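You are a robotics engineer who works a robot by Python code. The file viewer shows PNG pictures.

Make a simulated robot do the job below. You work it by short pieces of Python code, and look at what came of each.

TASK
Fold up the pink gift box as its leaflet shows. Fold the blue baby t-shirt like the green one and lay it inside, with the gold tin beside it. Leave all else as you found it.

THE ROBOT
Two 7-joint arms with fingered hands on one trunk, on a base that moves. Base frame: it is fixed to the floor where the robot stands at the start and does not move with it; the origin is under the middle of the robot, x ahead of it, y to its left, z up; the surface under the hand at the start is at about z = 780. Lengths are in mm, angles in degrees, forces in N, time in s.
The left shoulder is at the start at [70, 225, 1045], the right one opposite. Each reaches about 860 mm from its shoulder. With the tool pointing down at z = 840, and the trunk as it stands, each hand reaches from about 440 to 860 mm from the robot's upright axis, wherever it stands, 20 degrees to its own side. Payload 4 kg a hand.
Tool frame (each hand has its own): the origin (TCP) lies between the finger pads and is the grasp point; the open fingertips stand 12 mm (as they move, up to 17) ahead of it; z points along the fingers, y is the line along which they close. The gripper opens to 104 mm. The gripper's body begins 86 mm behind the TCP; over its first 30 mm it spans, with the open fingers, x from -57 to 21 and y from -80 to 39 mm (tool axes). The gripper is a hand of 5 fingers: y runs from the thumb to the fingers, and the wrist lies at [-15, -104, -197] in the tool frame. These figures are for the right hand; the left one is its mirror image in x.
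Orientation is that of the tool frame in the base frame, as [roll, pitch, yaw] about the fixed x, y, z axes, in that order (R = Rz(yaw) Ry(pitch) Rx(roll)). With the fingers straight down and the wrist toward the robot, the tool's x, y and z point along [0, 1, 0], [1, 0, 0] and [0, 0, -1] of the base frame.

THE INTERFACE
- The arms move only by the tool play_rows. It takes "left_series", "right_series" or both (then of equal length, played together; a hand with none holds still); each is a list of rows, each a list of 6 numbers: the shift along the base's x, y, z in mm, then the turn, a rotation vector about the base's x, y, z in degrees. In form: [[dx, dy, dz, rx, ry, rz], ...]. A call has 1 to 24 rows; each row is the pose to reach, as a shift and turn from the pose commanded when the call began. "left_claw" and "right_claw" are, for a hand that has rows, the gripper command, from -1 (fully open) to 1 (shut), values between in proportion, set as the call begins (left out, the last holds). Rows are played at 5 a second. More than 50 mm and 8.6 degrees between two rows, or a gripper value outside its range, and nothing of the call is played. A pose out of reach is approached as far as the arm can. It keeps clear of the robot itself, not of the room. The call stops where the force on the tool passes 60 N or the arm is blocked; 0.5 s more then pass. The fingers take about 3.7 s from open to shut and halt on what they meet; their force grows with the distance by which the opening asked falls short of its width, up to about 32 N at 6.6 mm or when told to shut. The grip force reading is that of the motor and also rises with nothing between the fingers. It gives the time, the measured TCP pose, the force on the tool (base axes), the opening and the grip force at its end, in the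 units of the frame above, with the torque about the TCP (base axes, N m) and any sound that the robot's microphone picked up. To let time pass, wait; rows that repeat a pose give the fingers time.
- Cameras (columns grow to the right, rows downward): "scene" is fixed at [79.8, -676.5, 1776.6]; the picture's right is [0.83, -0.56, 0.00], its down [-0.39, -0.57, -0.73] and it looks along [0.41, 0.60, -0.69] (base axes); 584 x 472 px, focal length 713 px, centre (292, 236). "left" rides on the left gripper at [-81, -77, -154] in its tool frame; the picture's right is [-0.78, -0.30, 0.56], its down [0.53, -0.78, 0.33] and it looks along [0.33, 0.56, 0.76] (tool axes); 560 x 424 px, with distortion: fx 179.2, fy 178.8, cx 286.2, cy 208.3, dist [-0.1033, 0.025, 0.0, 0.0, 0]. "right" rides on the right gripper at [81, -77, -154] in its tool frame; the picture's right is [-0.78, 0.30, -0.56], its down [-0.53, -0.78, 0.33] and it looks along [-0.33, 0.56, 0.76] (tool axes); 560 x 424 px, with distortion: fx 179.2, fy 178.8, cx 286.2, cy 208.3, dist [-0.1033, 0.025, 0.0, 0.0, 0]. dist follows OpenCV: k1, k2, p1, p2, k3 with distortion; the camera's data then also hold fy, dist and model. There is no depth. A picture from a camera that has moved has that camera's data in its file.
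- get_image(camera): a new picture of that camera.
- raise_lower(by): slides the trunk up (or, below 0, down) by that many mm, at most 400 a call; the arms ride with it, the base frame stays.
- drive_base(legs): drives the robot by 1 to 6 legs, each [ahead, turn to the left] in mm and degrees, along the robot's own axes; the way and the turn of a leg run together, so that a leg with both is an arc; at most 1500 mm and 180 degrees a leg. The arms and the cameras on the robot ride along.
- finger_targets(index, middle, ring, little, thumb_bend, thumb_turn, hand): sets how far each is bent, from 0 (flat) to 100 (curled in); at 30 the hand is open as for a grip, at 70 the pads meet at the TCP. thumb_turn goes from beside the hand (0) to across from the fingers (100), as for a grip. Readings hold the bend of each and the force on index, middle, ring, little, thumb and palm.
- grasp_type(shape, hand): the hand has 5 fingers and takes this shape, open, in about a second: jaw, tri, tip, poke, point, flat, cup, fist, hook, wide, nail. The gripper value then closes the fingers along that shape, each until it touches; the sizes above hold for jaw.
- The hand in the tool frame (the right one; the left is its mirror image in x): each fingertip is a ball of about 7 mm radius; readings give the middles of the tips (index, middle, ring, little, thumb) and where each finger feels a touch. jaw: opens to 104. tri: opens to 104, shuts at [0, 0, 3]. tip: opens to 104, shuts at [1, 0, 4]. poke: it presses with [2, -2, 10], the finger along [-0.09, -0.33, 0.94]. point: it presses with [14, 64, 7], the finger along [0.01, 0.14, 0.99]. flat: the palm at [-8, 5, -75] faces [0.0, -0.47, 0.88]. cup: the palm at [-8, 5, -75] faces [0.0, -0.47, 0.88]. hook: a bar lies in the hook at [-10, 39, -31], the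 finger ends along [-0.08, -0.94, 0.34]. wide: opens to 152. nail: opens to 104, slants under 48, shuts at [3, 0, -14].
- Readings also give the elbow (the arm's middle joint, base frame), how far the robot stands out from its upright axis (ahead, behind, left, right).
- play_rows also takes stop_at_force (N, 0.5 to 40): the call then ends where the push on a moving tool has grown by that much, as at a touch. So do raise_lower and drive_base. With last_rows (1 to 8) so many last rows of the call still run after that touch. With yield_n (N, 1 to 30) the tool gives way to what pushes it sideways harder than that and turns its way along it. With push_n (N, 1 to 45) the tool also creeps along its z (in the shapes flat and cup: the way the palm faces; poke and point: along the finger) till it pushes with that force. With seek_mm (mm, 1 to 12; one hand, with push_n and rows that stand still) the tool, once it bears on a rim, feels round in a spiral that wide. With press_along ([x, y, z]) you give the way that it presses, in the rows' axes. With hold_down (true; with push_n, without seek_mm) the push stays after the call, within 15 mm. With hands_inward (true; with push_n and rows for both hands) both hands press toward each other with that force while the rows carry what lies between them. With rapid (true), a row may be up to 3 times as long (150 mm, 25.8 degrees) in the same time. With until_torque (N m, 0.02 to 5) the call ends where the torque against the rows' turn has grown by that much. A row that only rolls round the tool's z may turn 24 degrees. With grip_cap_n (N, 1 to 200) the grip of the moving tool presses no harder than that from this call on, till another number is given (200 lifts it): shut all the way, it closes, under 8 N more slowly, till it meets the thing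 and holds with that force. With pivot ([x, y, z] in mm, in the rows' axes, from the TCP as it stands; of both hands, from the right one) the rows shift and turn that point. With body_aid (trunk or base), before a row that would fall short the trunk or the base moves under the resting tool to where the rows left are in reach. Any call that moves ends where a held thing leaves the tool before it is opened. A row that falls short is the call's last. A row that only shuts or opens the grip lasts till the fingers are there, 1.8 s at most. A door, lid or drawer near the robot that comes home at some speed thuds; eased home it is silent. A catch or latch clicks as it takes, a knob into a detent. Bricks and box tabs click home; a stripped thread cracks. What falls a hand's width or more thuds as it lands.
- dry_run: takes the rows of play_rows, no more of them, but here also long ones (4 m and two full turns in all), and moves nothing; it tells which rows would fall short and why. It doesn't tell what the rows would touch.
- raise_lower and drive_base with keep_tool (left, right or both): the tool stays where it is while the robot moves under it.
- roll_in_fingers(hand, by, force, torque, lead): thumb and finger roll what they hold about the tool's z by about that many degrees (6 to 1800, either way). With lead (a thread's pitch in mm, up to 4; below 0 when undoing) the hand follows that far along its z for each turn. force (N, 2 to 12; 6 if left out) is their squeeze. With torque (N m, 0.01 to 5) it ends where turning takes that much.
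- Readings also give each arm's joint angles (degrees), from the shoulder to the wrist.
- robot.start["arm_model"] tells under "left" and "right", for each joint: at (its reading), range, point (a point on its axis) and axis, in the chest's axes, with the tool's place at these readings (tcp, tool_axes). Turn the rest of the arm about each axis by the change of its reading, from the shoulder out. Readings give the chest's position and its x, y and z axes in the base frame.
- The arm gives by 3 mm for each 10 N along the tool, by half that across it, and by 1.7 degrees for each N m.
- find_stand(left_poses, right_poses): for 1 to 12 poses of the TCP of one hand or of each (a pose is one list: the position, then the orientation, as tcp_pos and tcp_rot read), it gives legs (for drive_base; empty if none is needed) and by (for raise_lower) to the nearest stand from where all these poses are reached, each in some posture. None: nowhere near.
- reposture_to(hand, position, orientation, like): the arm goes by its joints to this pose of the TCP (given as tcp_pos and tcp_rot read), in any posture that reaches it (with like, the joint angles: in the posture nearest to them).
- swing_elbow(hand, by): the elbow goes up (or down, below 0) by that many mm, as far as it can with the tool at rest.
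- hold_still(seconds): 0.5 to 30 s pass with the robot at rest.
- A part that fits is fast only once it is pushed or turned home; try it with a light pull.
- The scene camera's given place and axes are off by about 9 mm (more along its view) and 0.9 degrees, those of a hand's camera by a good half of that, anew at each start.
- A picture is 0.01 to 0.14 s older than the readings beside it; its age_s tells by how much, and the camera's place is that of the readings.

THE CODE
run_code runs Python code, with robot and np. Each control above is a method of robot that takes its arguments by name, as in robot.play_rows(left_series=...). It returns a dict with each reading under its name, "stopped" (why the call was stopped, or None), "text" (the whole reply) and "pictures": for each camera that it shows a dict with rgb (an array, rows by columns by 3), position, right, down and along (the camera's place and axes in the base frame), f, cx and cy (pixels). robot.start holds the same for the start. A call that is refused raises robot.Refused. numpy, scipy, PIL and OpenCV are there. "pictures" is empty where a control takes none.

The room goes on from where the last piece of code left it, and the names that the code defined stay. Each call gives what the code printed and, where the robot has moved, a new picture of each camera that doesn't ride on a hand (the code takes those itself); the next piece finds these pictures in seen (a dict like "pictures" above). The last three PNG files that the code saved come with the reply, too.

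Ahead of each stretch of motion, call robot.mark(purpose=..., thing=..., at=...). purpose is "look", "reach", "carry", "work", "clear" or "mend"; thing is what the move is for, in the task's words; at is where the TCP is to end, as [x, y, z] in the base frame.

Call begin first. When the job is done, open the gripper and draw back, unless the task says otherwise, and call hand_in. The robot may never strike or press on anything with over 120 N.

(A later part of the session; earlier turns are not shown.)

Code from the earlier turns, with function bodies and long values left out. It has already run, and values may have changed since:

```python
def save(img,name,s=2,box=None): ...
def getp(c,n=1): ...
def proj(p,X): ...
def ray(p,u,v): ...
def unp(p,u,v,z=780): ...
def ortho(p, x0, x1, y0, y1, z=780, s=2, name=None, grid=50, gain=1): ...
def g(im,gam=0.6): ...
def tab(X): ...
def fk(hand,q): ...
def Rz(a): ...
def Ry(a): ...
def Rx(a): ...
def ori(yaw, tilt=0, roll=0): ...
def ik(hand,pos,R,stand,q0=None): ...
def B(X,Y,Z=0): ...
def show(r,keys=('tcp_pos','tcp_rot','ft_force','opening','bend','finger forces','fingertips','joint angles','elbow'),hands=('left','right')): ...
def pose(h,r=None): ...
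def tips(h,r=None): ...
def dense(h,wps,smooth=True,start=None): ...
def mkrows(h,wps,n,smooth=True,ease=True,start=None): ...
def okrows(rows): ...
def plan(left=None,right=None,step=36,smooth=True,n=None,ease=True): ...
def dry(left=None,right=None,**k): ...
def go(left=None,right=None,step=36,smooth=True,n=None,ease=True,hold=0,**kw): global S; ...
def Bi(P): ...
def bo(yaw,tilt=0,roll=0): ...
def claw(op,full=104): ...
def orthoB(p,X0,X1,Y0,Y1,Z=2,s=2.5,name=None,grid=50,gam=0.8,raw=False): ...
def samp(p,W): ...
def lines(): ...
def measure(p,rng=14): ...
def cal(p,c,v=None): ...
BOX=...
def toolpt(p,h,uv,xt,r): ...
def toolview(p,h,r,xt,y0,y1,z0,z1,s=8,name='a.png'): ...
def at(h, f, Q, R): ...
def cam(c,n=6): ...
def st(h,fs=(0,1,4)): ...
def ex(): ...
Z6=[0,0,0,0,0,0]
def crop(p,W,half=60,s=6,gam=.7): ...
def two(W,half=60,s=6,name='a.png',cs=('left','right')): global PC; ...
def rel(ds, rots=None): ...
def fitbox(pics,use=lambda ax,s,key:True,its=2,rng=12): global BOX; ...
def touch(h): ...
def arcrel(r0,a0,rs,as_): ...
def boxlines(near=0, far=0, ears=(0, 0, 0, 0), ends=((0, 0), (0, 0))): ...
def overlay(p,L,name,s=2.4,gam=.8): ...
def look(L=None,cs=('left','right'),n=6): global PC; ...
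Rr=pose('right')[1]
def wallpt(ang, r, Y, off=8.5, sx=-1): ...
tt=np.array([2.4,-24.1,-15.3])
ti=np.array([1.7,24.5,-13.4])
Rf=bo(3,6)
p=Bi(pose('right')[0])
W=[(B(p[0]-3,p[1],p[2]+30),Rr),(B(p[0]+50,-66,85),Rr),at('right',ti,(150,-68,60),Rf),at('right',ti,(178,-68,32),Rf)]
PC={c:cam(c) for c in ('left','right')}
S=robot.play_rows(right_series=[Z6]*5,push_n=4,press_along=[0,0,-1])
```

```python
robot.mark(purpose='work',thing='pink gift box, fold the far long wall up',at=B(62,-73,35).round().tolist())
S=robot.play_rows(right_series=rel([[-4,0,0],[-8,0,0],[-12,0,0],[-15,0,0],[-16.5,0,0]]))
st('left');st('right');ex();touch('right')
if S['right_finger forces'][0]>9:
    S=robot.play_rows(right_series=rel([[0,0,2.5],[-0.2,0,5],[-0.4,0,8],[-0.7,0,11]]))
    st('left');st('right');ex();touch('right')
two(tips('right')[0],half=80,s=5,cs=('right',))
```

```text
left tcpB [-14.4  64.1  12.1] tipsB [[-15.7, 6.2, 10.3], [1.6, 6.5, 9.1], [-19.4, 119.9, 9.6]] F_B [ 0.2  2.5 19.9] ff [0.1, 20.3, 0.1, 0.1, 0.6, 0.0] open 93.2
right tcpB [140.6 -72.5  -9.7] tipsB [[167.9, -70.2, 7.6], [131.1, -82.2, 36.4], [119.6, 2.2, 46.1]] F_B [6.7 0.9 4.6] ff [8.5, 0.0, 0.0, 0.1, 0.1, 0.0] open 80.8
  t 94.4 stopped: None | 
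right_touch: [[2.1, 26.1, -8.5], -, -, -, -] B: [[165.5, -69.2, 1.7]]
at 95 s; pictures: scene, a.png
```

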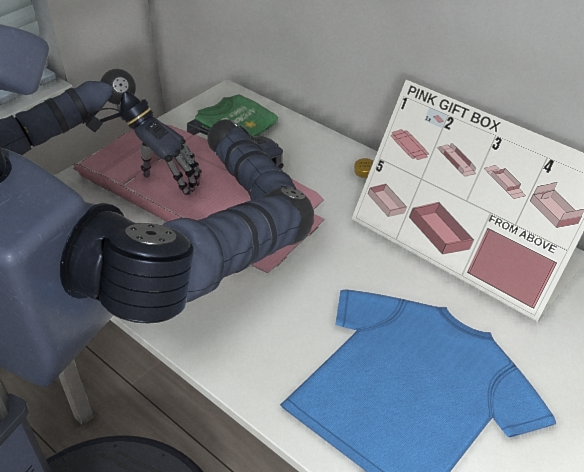

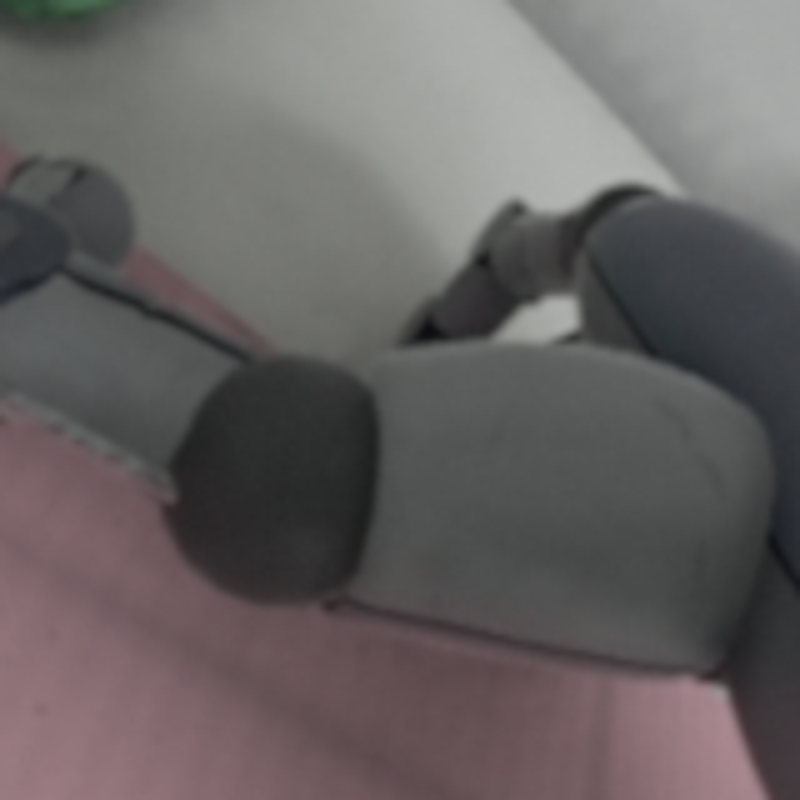

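```python
S=robot.play_rows(right_series=rel([[-2.5,0,0],[-4.5,0,0],[-4.5,0,2.5],[-4.7,0,5],[-4.9,0,8],[-5.2,0,11]]))
st('left');st('right');ex();touch('right')
```

```text
left tcpB [-15.5  63.9  12. ] tipsB [[-17.3, 6.1, 10.2], [-1.5, 6.0, 9.8], [-20.6, 124.0, 8.6]] F_B [-2.8  2.6 21.1] ff [0.0, 21.4, 0.1, 0.1, 0.8, 0.1] open 98.8
right tcpB [135.  -74.3  -3.4] tipsB [[163.2, -71.5, 11.8], [126.0, -83.9, 42.8], [114.6, 0.5, 52.5]] F_B [ 3.8 -0.5 -2.7] ff [5.2, 0.0, 0.0, 0.1, 0.0, 0.1] open 82.0
  t 96.5 stopped: None | 
right_touch: [[-4.6, 27.4, -6.2], -, -, -, -] B: [[161.8, -77.6, 5.6]]
at 97 s; pictures: scene
```

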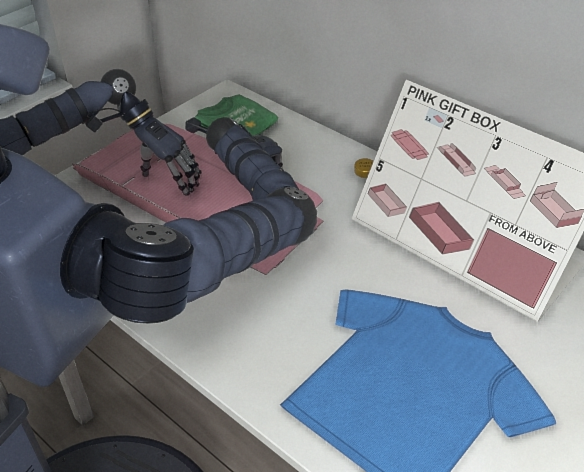

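```python
d=arcrel(54.5,9.2,[54,53.8,54,54.5,55,55.5,56,56.5,57],[14,20,27,34,41,48,55,62,69])
S=robot.play_rows(right_series=rel(np.c_[-d[:,0],0*d[:,0],d[:,1]]))
st('left');st('right');ex();touch('right')
look(boxlines(74,60))
```

```text
left tcpB [-16.8  63.9  12.5] tipsB [[-18.9, 6.0, 10.7], [-1.6, 6.0, 9.2], [-21.3, 119.8, 9.5]] F_B [-3.1  2.5 20.9] ff [0.0, 20.8, 0.0, 0.0, 0.5, 0.0] open 95.0
right tcpB [ 98.8 -73.5  42.5] tipsB [[121.2, -70.4, 58.8], [89.6, -83.0, 88.7], [78.2, 1.4, 98.3]] F_B [ 0.  -1.5 -0.7] ff [0.1, 0.1, 0.0, 0.0, 0.1, 0.0] open 78.0
  t 99.0 stopped: None |
at 100 s; pictures: scene, a.png, b.png
```

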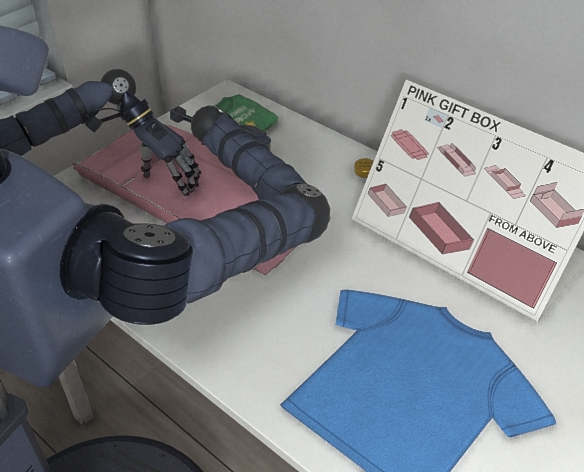

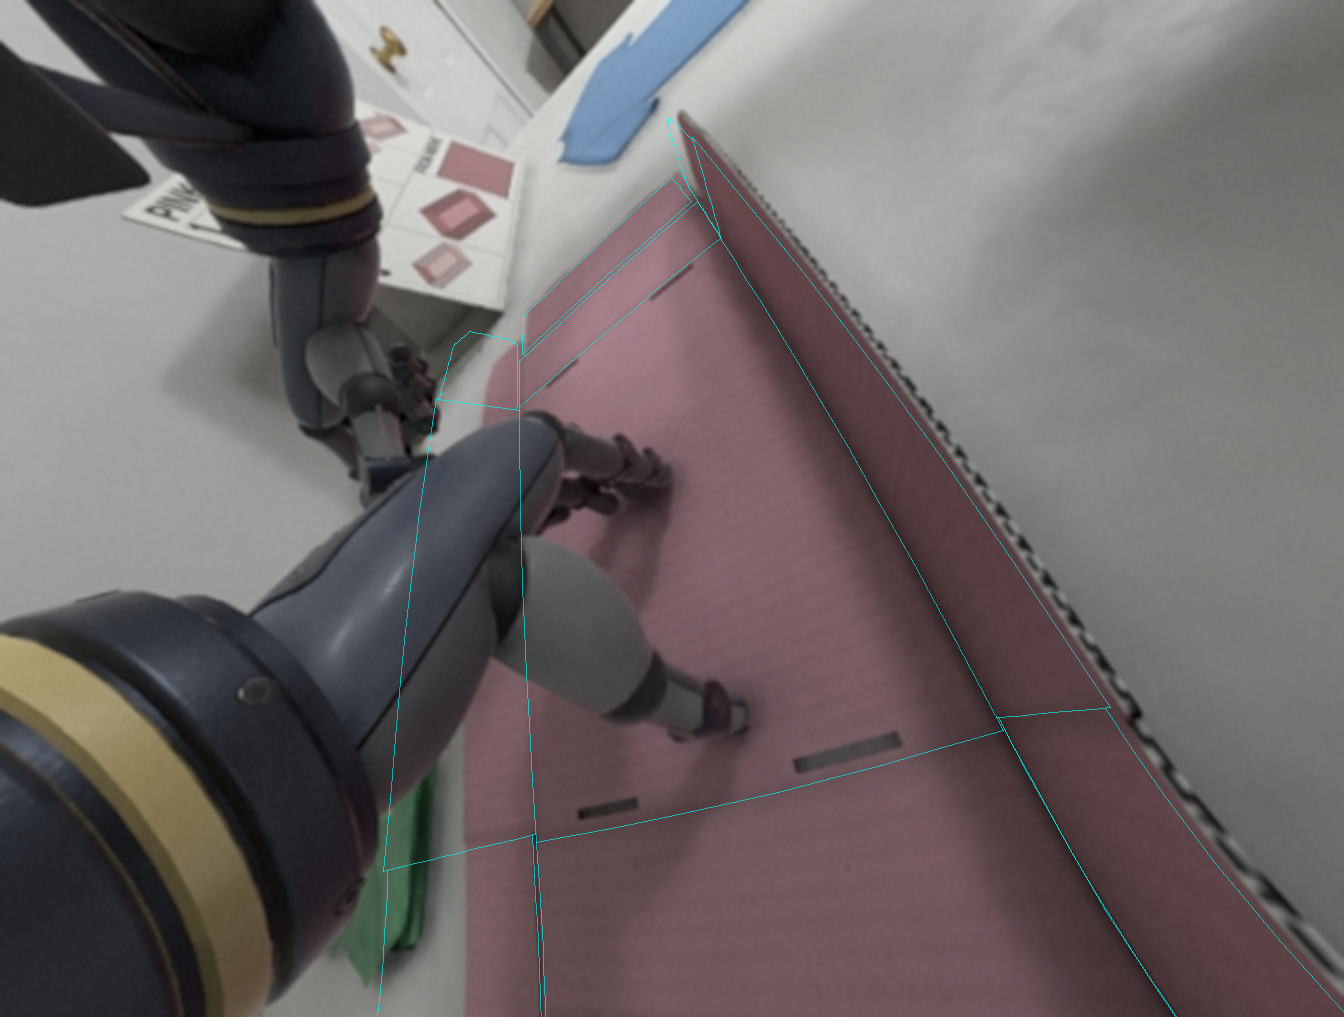

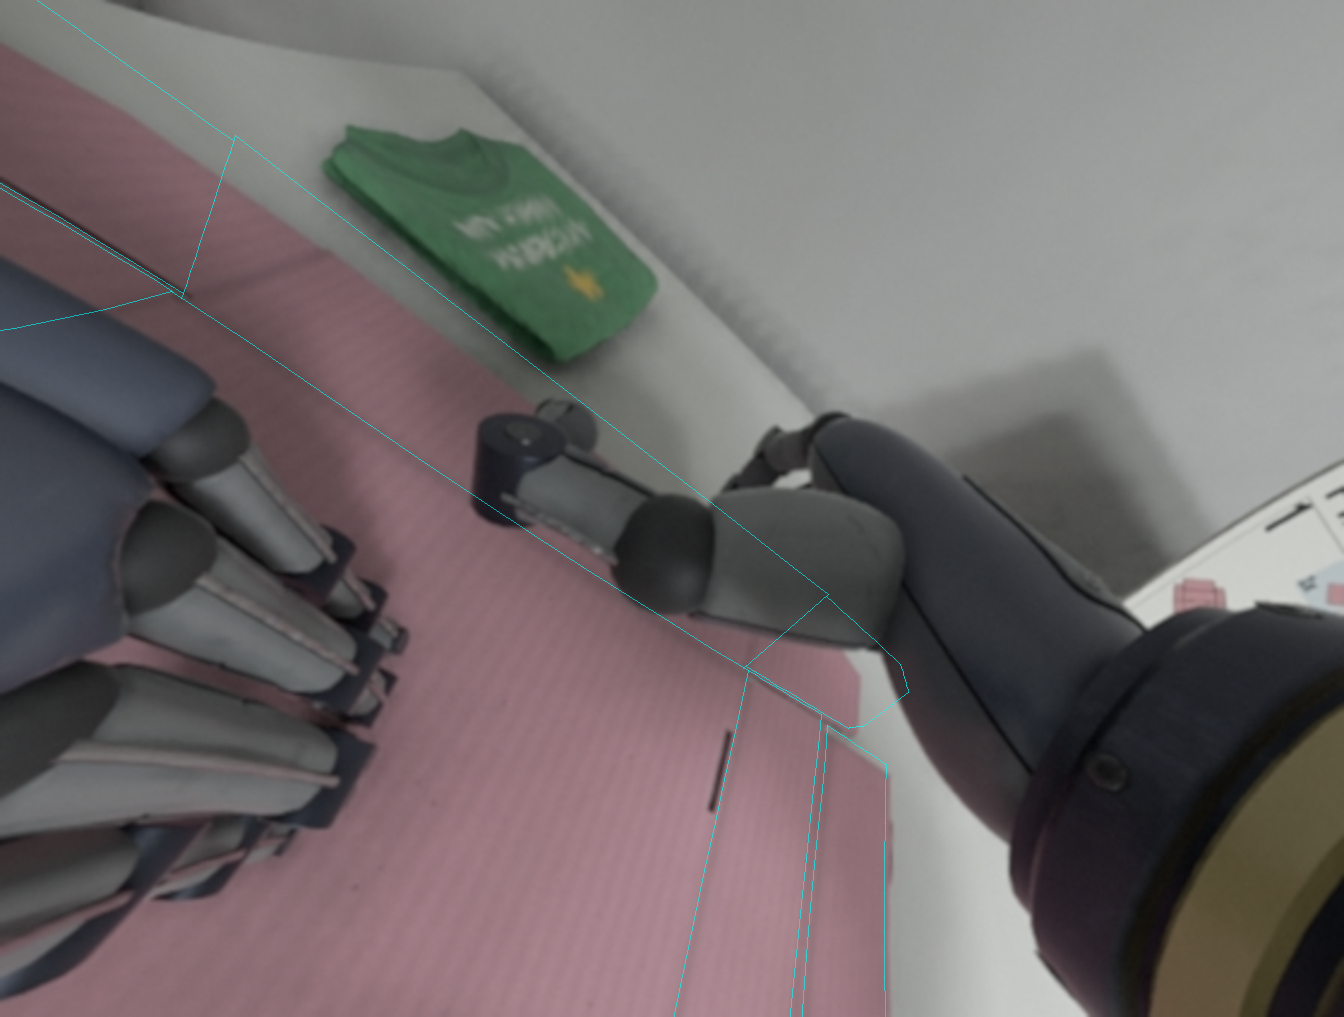

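```python
fitbox([PC['left'],PC['right']],use=lambda ax,s,key:not(ax==0 and s<0) and key!='ear',its=2,rng=12)
robot.mark(purpose='mend',thing='pink gift box, far long wall',at=B(150,-70,-8).round().tolist())
S=robot.finger_targets(thumb_turn=42,hand='right')
Rf=bo(9,-5)
go(None,[at('right',0,(165,-66,42),Rf),at('right',0,(176,-66,22),Rf),at('right',0,(176,-66,11),Rf)],step=16)
S=robot.play_rows(right_series=[Z6]*5,push_n=3,press_along=[0,0,-1])
st('right');touch('right');ex()
robot.mark(purpose='work',thing='pink gift box, fold the far long wall up',at=B(62,-70,35).round().tolist())
x=Bi(tips('right')[0])[0]; D=x-4-164.2+15
S=robot.play_rows(right_series=rel([[-D*k,0,0] for k in (.2,.4,.6,.8,.93,1)]))
st('left');st('right');ex();touch('right');print(S['right_fingertips'][0],D)
two(tips('right')[0],half=60,s=6,cs=('right',))
```

```text
box [571.1 433.5 780.8] 18.68 n 37 med px 0.3794396294222138
right tcpB [151.6 -71.2  -6.3] tipsB [[176.2, -65.2, 5.5], [152.2, -80.3, 40.9], [126.5, -9.9, 35.7]] F_B [ 0.4 -0.3  2.1] ff [1.6, 0.1, 0.0, 0.1, 0.0, 0.1] open 65.2
right_touch: [[4.7, 23.1, -7.6], -, -, -, -] B: [[174.2, -62.8, -0.6]]
  t 104.6 stopped: None | 
left tcpB [-14.5  64.7  12. ] tipsB [[-16.0, 6.8, 10.2], [0.2, 7.2, 10.6], [-19.5, 121.2, 8.0]] F_B [-4.4  2.6 21. ] ff [0.0, 20.5, 0.0, 0.1, 1.3, 0.1] open 95.5
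right tcpB [133.5 -71.9  -3.4] tipsB [[167.8, -67.0, 7.2], [133.7, -81.1, 43.7], [108.3, -10.6, 38.5]] F_B [11.5  0.2  4.4] ff [12.5, 0.0, 0.0, 0.0, 0.0, 0.0] open 72.5
  t 106.1 stopped: None | 
right_touch: [[2.1, 31.5, -7.6], -, -, -, -] B: [[164.8, -64.9, 1.9]]
[-0.4, 33.7, -13.1] 22.952264748483174
at 107 s; pictures: scene, a.png
```

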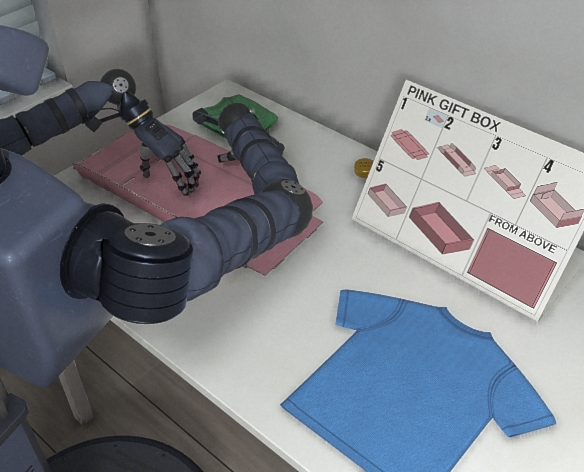

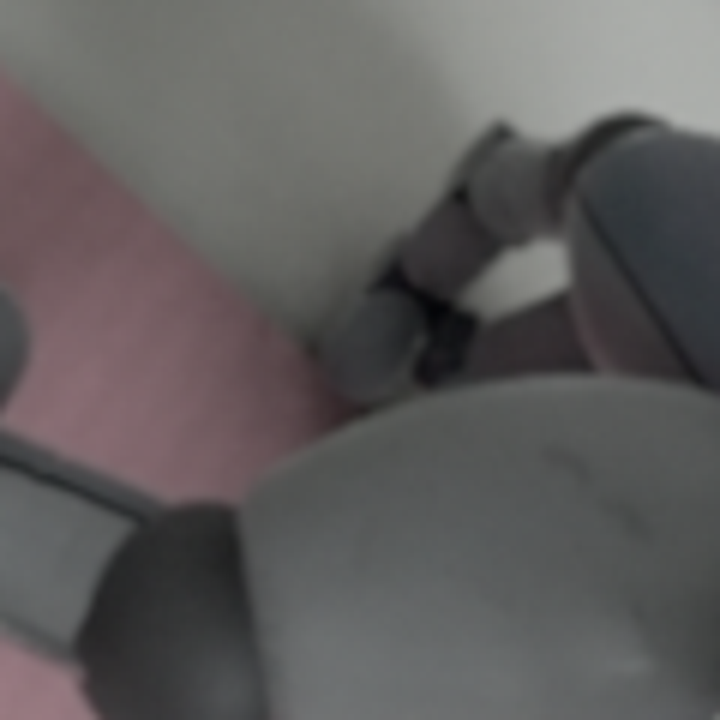

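```python
d=arcrel(49.5,-1,[49.5,49.3,49,48.7,48.5,48.5],[2,6,11,17,24,32])
S=robot.play_rows(right_series=rel(np.c_[-d[:,0],0*d[:,0],d[:,1]]))
st('left');st('right');ex();touch('right');print(S['right_fingertips'][0])
```

```text
left tcpB [-15.3  64.3  12.3] tipsB [[-16.7, 6.5, 10.5], [0.0, 5.2, 9.7], [-20.3, 120.7, 8.4]] F_B [-5.5  2.9 21. ] ff [0.1, 20.4, 0.0, 0.0, 0.6, 0.1] open 94.0
right tcpB [120.1 -71.2  18. ] tipsB [[143.9, -65.3, 29.0], [120.7, -80.3, 65.2], [94.4, -10.3, 59.4]] F_B [-0.8 -1.3 -1.6] ff [0.0, 0.1, 0.1, 0.0, 0.1, 0.0] open 65.8
  t 111.3 stopped: None | 
[2.1, 23.5, -13.0]
at 111 s; pictures: scene
```

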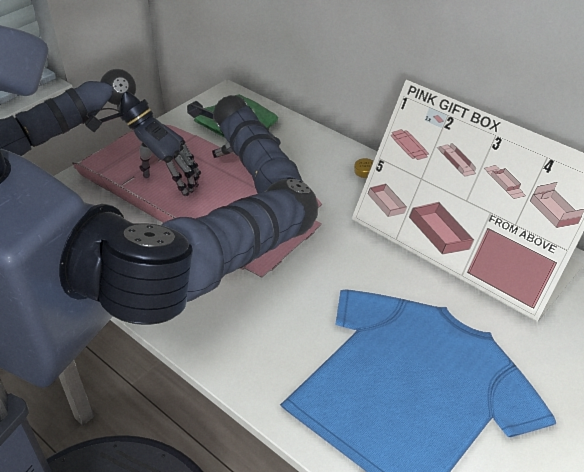

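```python
PC={c:cam(c) for c in ('left','right')}
fitbox([PC['left'],PC['right']],use=lambda ax,s,key:not(ax==0 and s<0) and key!='ear',its=2,rng=12)
print([(t,float(round(Bi(unp(PC['right'],*uv,BOX['c'][2]+2))[0],1))) for ax,s,key,t,uv in measure(PC['right']) if key=='E' and s>0])
robot.mark(purpose='mend',thing='pink gift box, far long wall',at=B(153,-70,-10).round().tolist())
Rf=bo(4,9)
go(None,[at('right',0,(172,-64,24),Rf),at('right',0,(174,-64,12),Rf)],step=14)
S=robot.play_rows(right_series=[Z6]*5,push_n=7,press_along=[0,0,-1])
st('right');touch('right');ex();print(S['right_fingertips'][0])
robot.mark(purpose='work',thing='pink gift box, fold the far long wall up',at=B(62,-70,35).round().tolist())
x=Bi(tips('right')[0])[0]; D=x-3-164.2+16
S=robot.play_rows(right_series=rel([[-D*k,0,0] for k in (.2,.4,.6,.8,.93,1)]))
st('left');st('right');ex();touch('right');print(S['right_fingertips'][0],D)
S=robot.play_rows(right_series=rel([[0,0,3],[-0.2,0,6],[-0.5,0,9],[-1,0,13]]))
st('left');st('right');ex();touch('right');print(S['right_fingertips'][0],D)
```

```text
box [567.8 432.4 780.8] 17.45 n 38 med px 0.4276055851454865
[(-52, 164.8), (-26, 165.0), (0, 164.9), (26, 165.0), (52, 164.9), (78, 165.0), (104, 164.9), (130, 164.8)]
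right tcpB [154.3 -68.5 -12.2] tipsB [[175.5, -64.9, 6.6], [142.7, -78.3, 33.3], [124.5, -6.2, 24.0]] F_B [ 0.3 -2.4  6.1] ff [6.3, 0.0, 0.0, 0.0, 0.1, 0.0] open 65.5
right_touch: [[5.3, 21.0, -7.7], -, -, -, -] B: [[173.4, -61.8, -1.2]]
  t 118.4 stopped: None | 
[2.1, 24.1, -15.1]
left tcpB [-13.2  63.6  12.1] tipsB [[-13.5, 5.7, 10.4], [4.0, 5.9, 10.2], [-19.6, 123.9, 9.7]] F_B [-5.9  2.5 22.2] ff [0.1, 20.5, 0.1, 0.0, 0.5, 0.1] open 99.8
right tcpB [134.  -67.6 -10.5] tipsB [[165.6, -64.3, 8.1], [122.1, -77.5, 35.0], [103.8, -5.4, 25.6]] F_B [11.2  1.7  7.4] ff [13.6, 0.0, 0.0, 0.1, 0.1, 0.0] open 73.0
  t 119.9 stopped: None | 
right_touch: [[-0.9, 32.4, -7.5], -, -, -, -] B: [[164.6, -66.3, 2.3]]
[1.1, 34.4, -13.0] 24.288087967691354
left tcpB [-13.2  64.   12.4] tipsB [[-13.8, 6.1, 10.8], [2.3, 6.0, 9.7], [-19.5, 124.3, 9.8]] F_B [-6.6  3.7 21.4] ff [0.0, 20.9, 0.0, 0.0, 0.2, 0.0] open 98.5
right tcpB [131.5 -69.   -4.3] tipsB [[162.8, -66.4, 11.7], [120.2, -78.7, 41.4], [101.9, -6.6, 31.9]] F_B [ 9.5 -0.8 -3.1] ff [9.3, 0.0, 0.1, 0.0, 0.1, 0.0] open 73.2
  t 121.2 stopped: None | 
right_touch: [[-4.3, 31.8, -4.5], -, -, -, -] B: [[162.5, -71.1, 5.1]]
[0.4, 33.5, -11.0] 24.288087967691354
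at 121 s; pictures: scene
```

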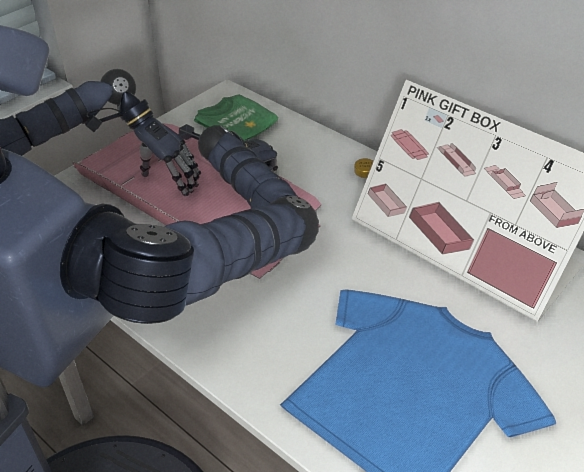

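```python
d=arcrel(49.8,10,[49.3,48.8,48.4,48],[14,18,23,28])
S=robot.play_rows(right_series=rel(np.c_[-d[:,0],0*d[:,0],d[:,1]]))
st('left');st('right');ex();touch('right');print(S['right_fingertips'][0])
if S['right_finger forces'][0]>4:
    d=arcrel(48,28,[48,48,48.3,48.7,49.2],[34,41,48,55,62])
    S=robot.play_rows(right_series=rel(np.c_[-d[:,0],0*d[:,0],d[:,1]]))
    st('left');st('right');ex();touch('right');print(S['right_fingertips'][0])
look(boxlines(74,45))
```

```text
left tcpB [-14.3  63.3  12.1] tipsB [[-14.7, 5.4, 10.2], [3.9, 5.0, 10.6], [-21.2, 122.1, 9.8]] F_B [-5.   1.6 18.2] ff [0.0, 18.1, 0.1, 0.0, 0.3, 0.0] open 96.5
right tcpB [121.2 -68.   10.3] tipsB [[142.2, -64.6, 27.9], [109.8, -77.7, 55.9], [91.5, -5.7, 46.6]] F_B [ 0.2 -0.7 -2.7] ff [0.1, 0.0, 0.0, 0.0, 0.1, 0.0] open 65.8
  t 122.5 stopped: None | 
[1.9, 23.7, -14.1]
at 124 s; pictures: scene, a.png, b.png
```

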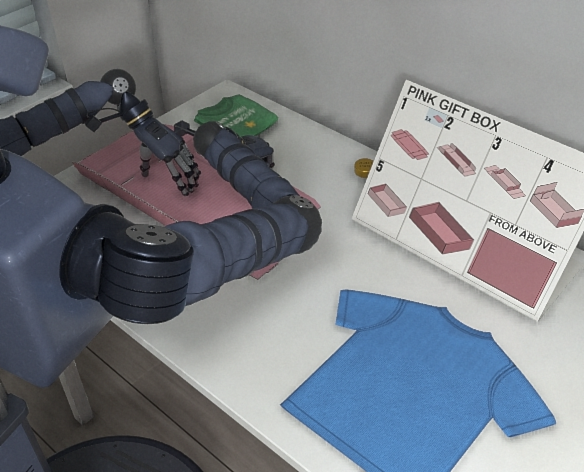

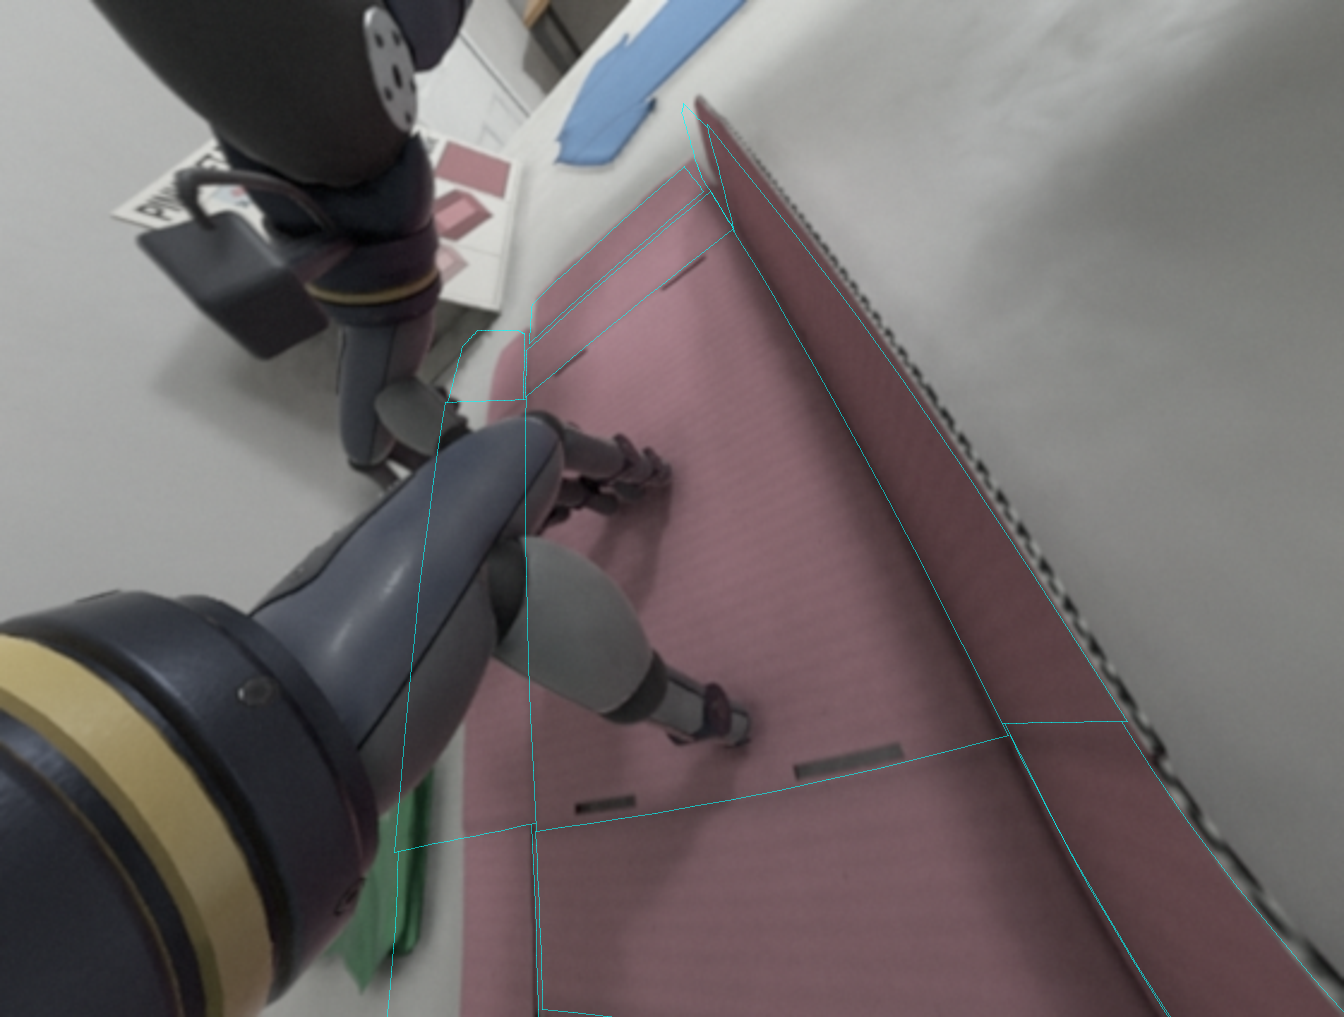

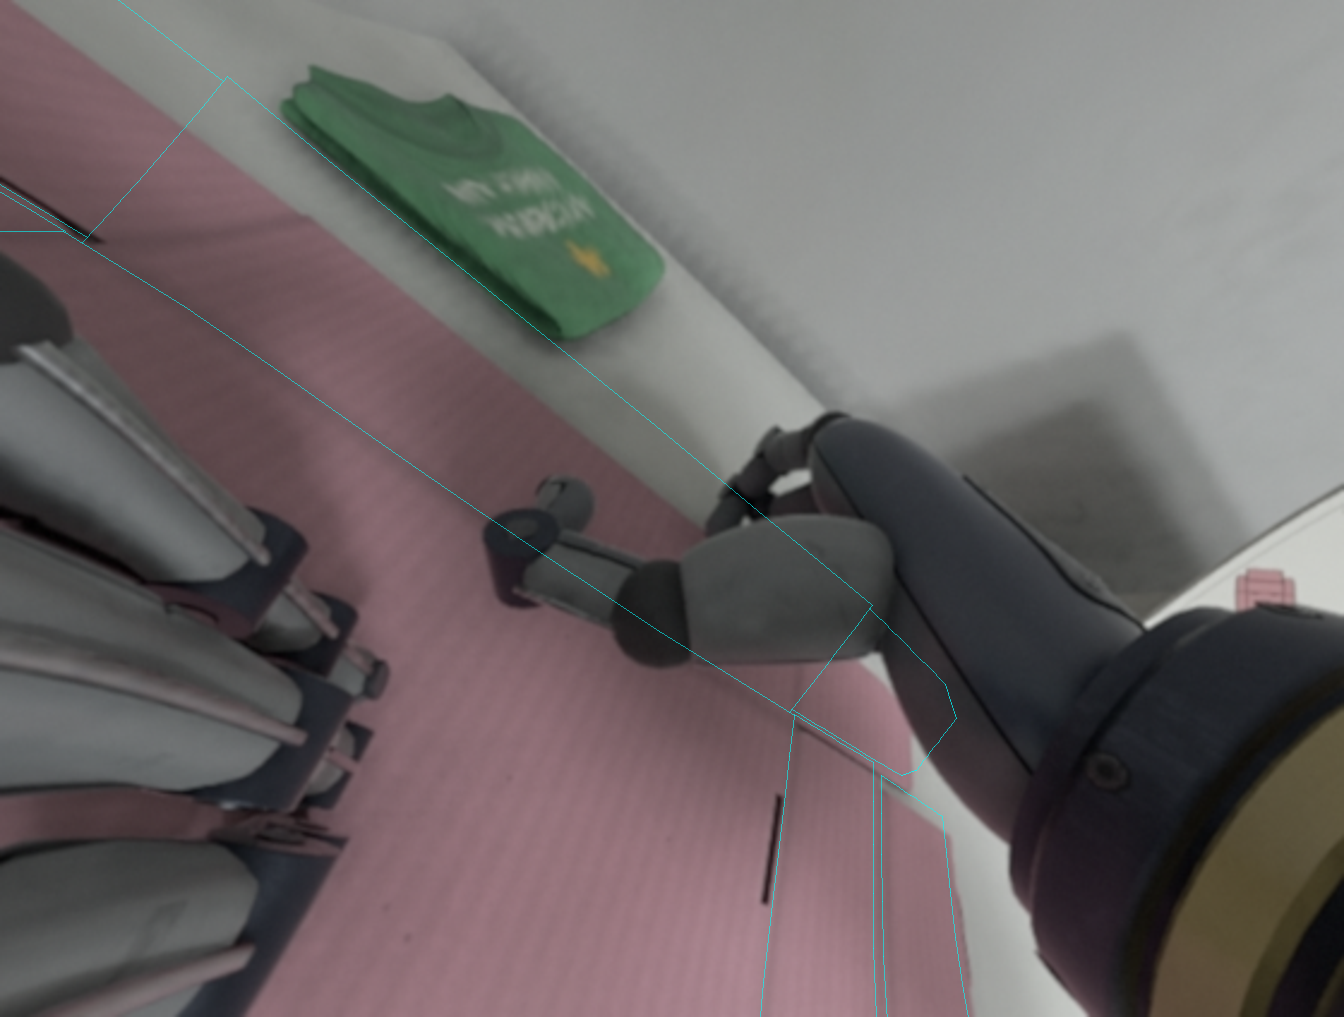

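```python
fitbox([PC['left'],PC['right']],use=lambda ax,s,key:not(ax==0 and s<0) and key!='ear',its=3,rng=12)
def cyl(p,uv,sx=-1,r=62.6):
    o=Bi(p['position']); d=ray(p,*uv)@Rz(BOX['h']); c=np.array([sx*101.6,1.]); o2=o[[0,2]]-c; d2=d[[0,2]]
    t=min(np.roots([d2@d2,2*o2@d2,o2@o2-r*r]).real); q=o+t*d
    return q.round(1),round(np.degrees(np.arctan2(q[2]-1,sx*(q[0]-c[0]))),1)
for uv in [(1135,715),(1003,510),(852,300),(775,200)]: print(cyl(PC['left'],np.array(uv)/2.4))
st('left',(0,1,2,3,4));st('right')
look(boxlines(73,0))
```

```text
box [564.8 432.6 780.8] 16.25 n 33 med px 0.26387547856304305
(array([-120.6,  140.8,   60.6]), np.float64(72.3))
(array([-120.1,  101.5,   60.8]), np.float64(72.8))
(array([-118.3,   27.9,   61.3]), np.float64(74.6))
(array([-117.2,  -42. ,   61.6]), np.float64(75.5))
left tcpB [-12.8  62.   12.1] tipsB [[-12.0, 4.1, 10.2], [6.6, 4.1, 10.6], [21.5, 6.2, 13.4], [36.8, 11.0, 32.1], [-21.0, 120.6, 9.8]] F_B [-5.   1.5 18.2] ff [0.0, 18.1, 0.1, 0.0, 0.3, 0.0] open 96.5
right tcpB [125.4 -66.4  10.3] tipsB [[146.4, -62.5, 27.9], [114.3, -76.4, 55.9], [94.4, -4.7, 46.6]] F_B [ 0.2 -0.7 -2.7] ff [0.1, 0.0, 0.0, 0.0, 0.1, 0.0] open 65.8
at 124 s; pictures: a.png, b.png
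```

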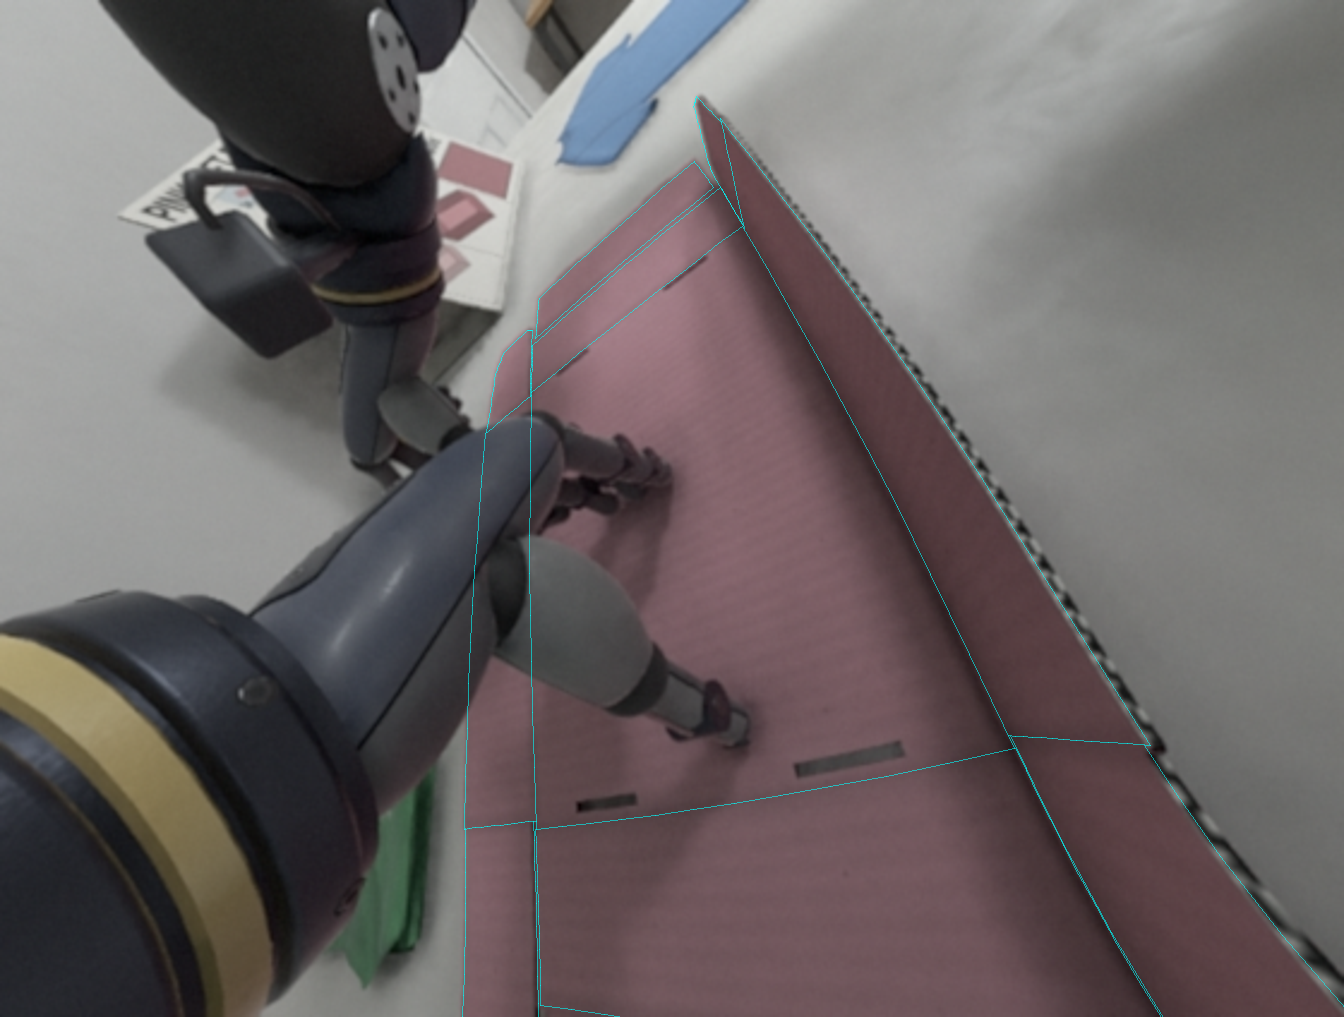

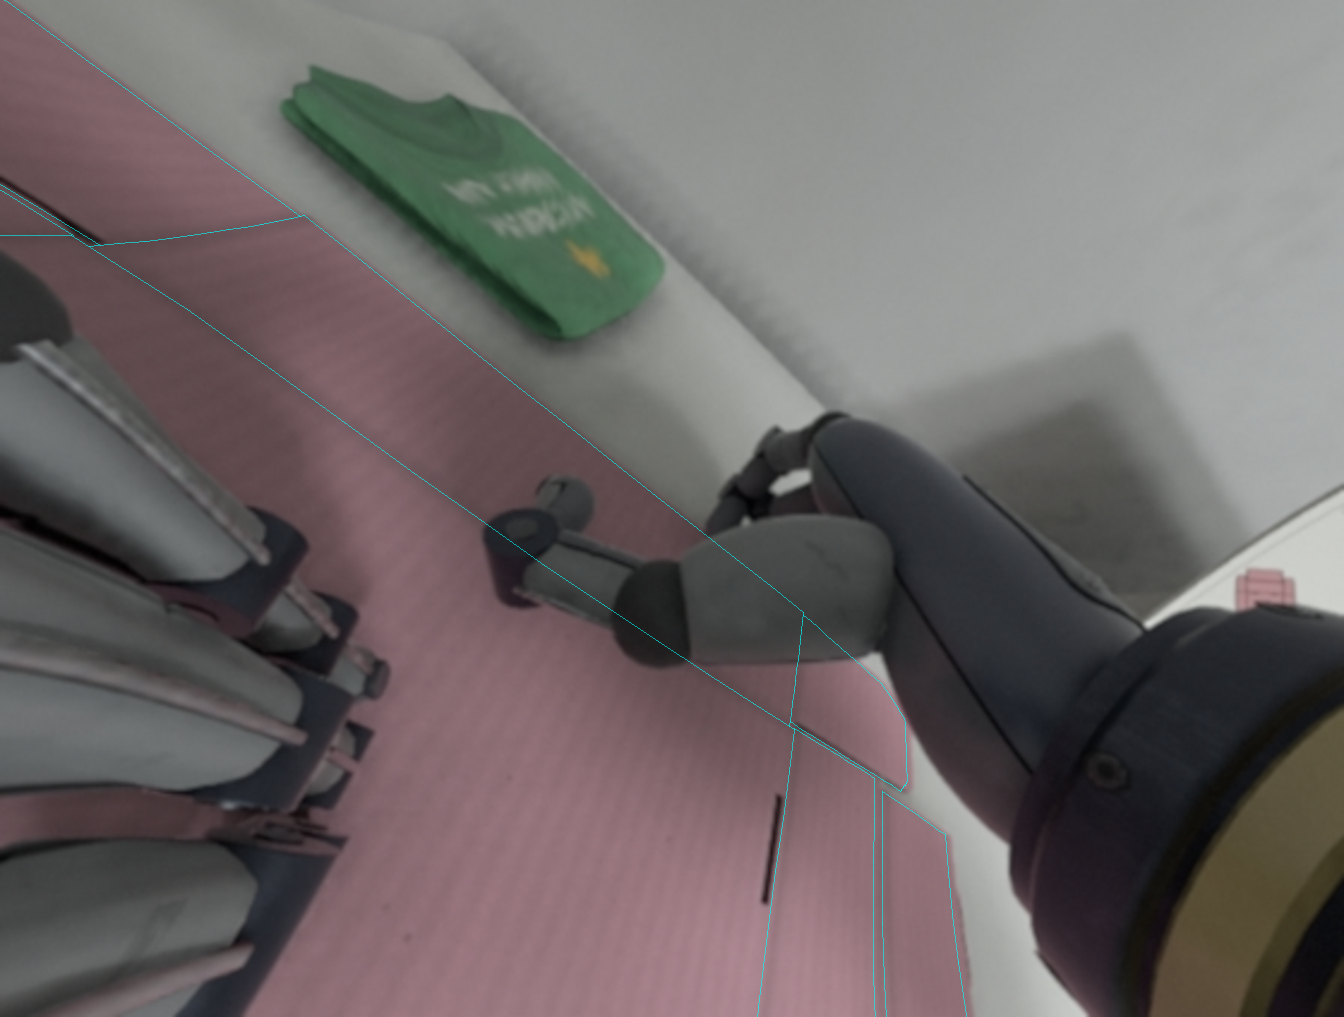

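```python
robot.mark(purpose='reach',thing='pink gift box, near wall top, to tip the blank',at=B(-117,50,74).round().tolist())
p=Bi(pose('left')[0]); RL=bo(-86); tI=np.array([-6.2,57.5,3.0])
Lw=[(B(p[0]-4,p[1],45),RL),(B(-60,52,88),RL),at('left',tI,(-119,-10,84),RL),at('left',tI,(-119,-10,74),RL)]
Rh=bo(4,0)
Rw=[(B(172,-66,36),Rh)]
dry(Lw,Rw)
go(Lw,Rw,step=22,left_claw=-1)
S=robot.grasp_type(shape='hook',hand='right')
print(S['right_fingertips'])
st('left',(0,1,4));st('right',(0,1,2,3,4));ex()
look(boxlines(73.5,0))
```

```text
dry 5 every row is in reach
left fingertips at the last pose, as now bent (base frame): [[454.0, 393.0, 840.0], [471.0, 398.0, 838.0], [486.0, 403.0, 842.0], [500.0, 411.0, 861.0], [418.0, 505.0, 846.0]]
right fingertips at the last pose, as now bent (base frame): [[770.0, 427.0, 831.0], [748.0, 407.0, 864.0], [751.0, 391.0, 872.0], [753.0, 380.0, 878.0], [708.0, 471.0, 857.0]]
[[7.8, 36.2, -14.4], [-10.3, 38.5, -10.4], [-27.5, 33.8, -14.2], [-48.3, 24.1, -28.3], [50.7, 49.0, -42.6]]
left tcpB [-116.    51.5   64.3] tipsB [[-116.9, -7.2, 58.7], [-99.9, -5.4, 56.6], [-121.4, 110.2, 66.6]] F_B [0.1 0.9 1.1] ff [0.0, 0.1, 0.0, 0.0, 0.3, 0.0] open 100.0
right tcpB [172.3 -66.5  35.8] tipsB [[207.9, -56.2, 50.1], [211.5, -74.1, 46.1], [208.0, -91.6, 49.9], [199.9, -113.0, 64.0], [217.8, -12.5, 78.3]] F_B [-0.   1.  -0.8] ff [0.0, 0.1, 0.0, 0.1, 0.0, 0.0] open 40.0
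  t 128.2 stopped: None |
at 128 s; pictures: scene, a.png, b.png
```

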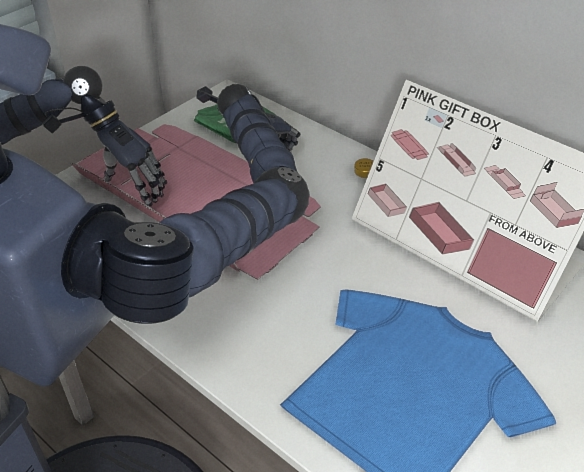

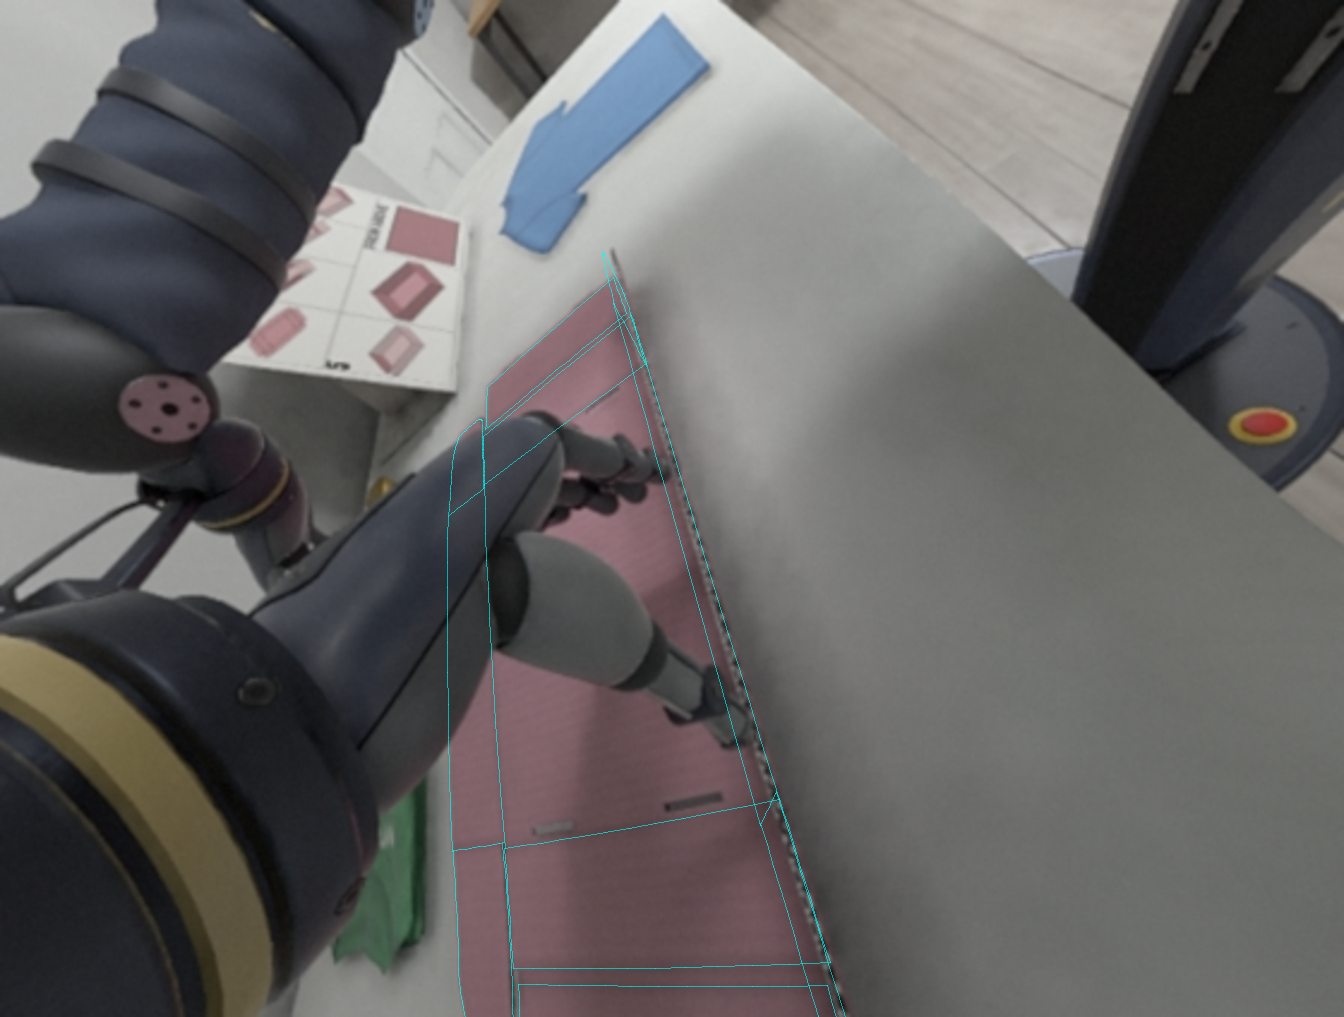

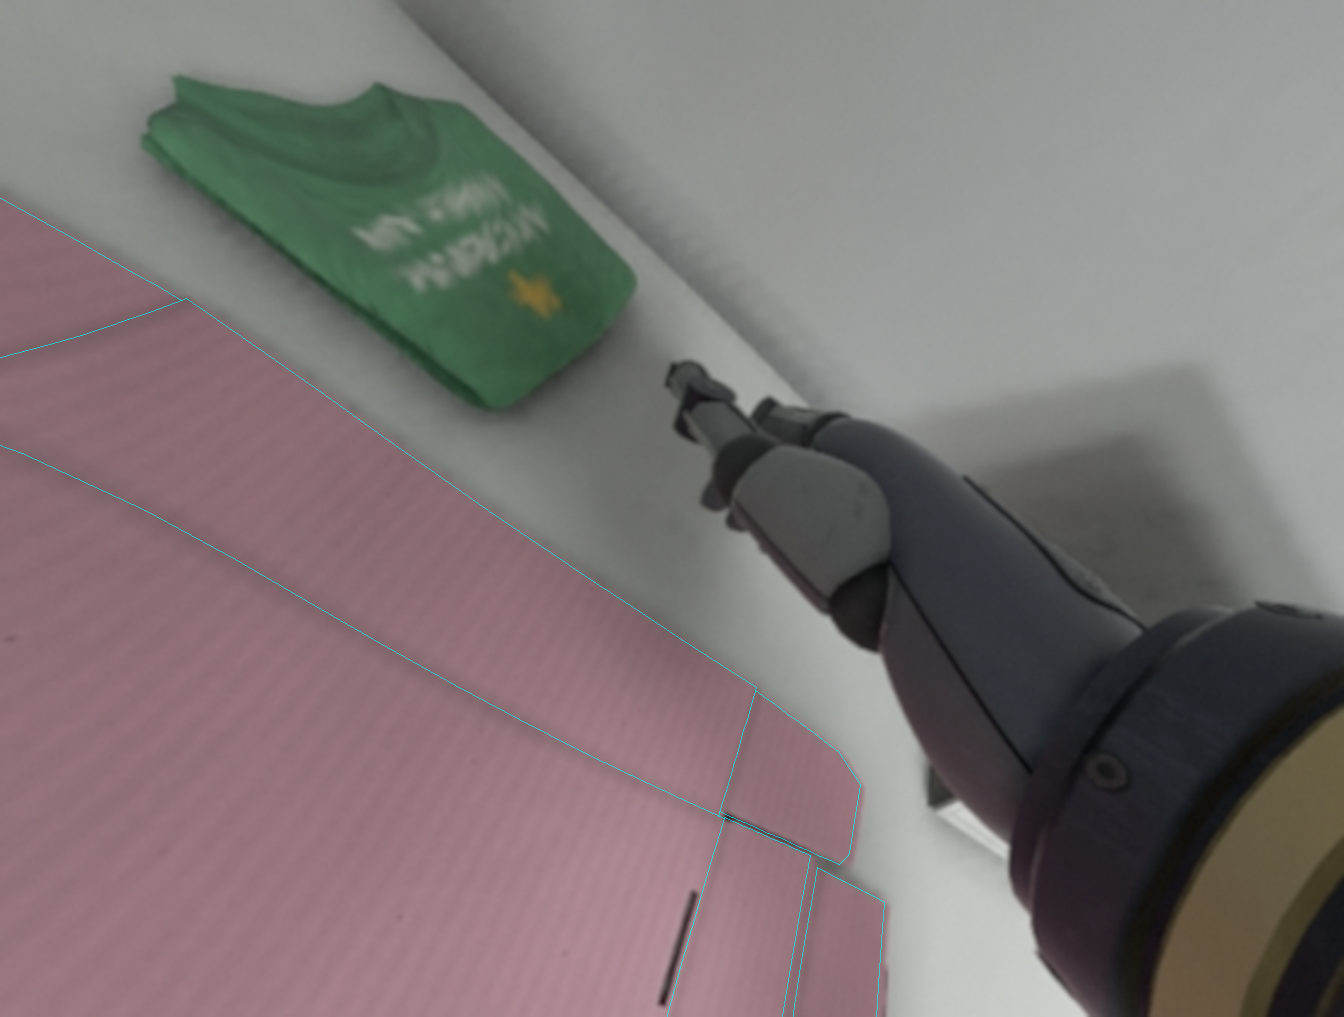

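```python
p=Bi(pose('left')[0])
go([(B(p[0]+1,p[1],76),RL),at('left',tI,(-120,-8,76),RL)],[at('right',1,(198,-74,12),Rh)],step=10)
st('left',(0,1,4));st('right',(0,1,2,3,4));ex()
PC={c:cam(c) for c in ('left','right')}
fitbox([PC['left'],PC['right']],use=lambda ax,s,key:not(ax==0 and s<0) and key!='ear',its=2,rng=12)
st('left',(0,1,4))
overlay(PC['left'],boxlines(73.5,0),'a.png')
```

```text
left tcpB [-117.3   50.2   78.7] tipsB [[-119.0, -8.7, 75.9], [-102.0, -7.2, 74.2], [-121.9, 109.0, 78.0]] F_B [ 1.   0.5 -1.3] ff [0.0, 0.1, 0.0, 0.0, 0.0, 0.0] open 100.0
right tcpB [159.  -66.8   1.5] tipsB [[190.8, -56.8, 18.4], [196.5, -74.6, 11.7], [191.9, -93.3, 17.8], [183.6, -111.7, 30.5], [204.4, -14.0, 43.1]] F_B [-0.4 -1.1 -1.1] ff [0.0, 0.0, 0.0, 0.0, 0.0, 0.0] open 40.0
  t 129.4 stopped: None | 
box [564.6 431.7 780.8] 16.11 n 42 med px 0.5243778176544985
left tcpB [-117.    50.7   78.7] tipsB [[-118.6, -8.2, 75.9], [-101.5, -6.7, 74.2], [-121.7, 109.5, 78.0]] F_B [ 1.   0.5 -1.3] ff [0.0, 0.1, 0.0, 0.0, 0.0, 0.0] open 100.0
at 129 s; pictures: scene, a.png
```

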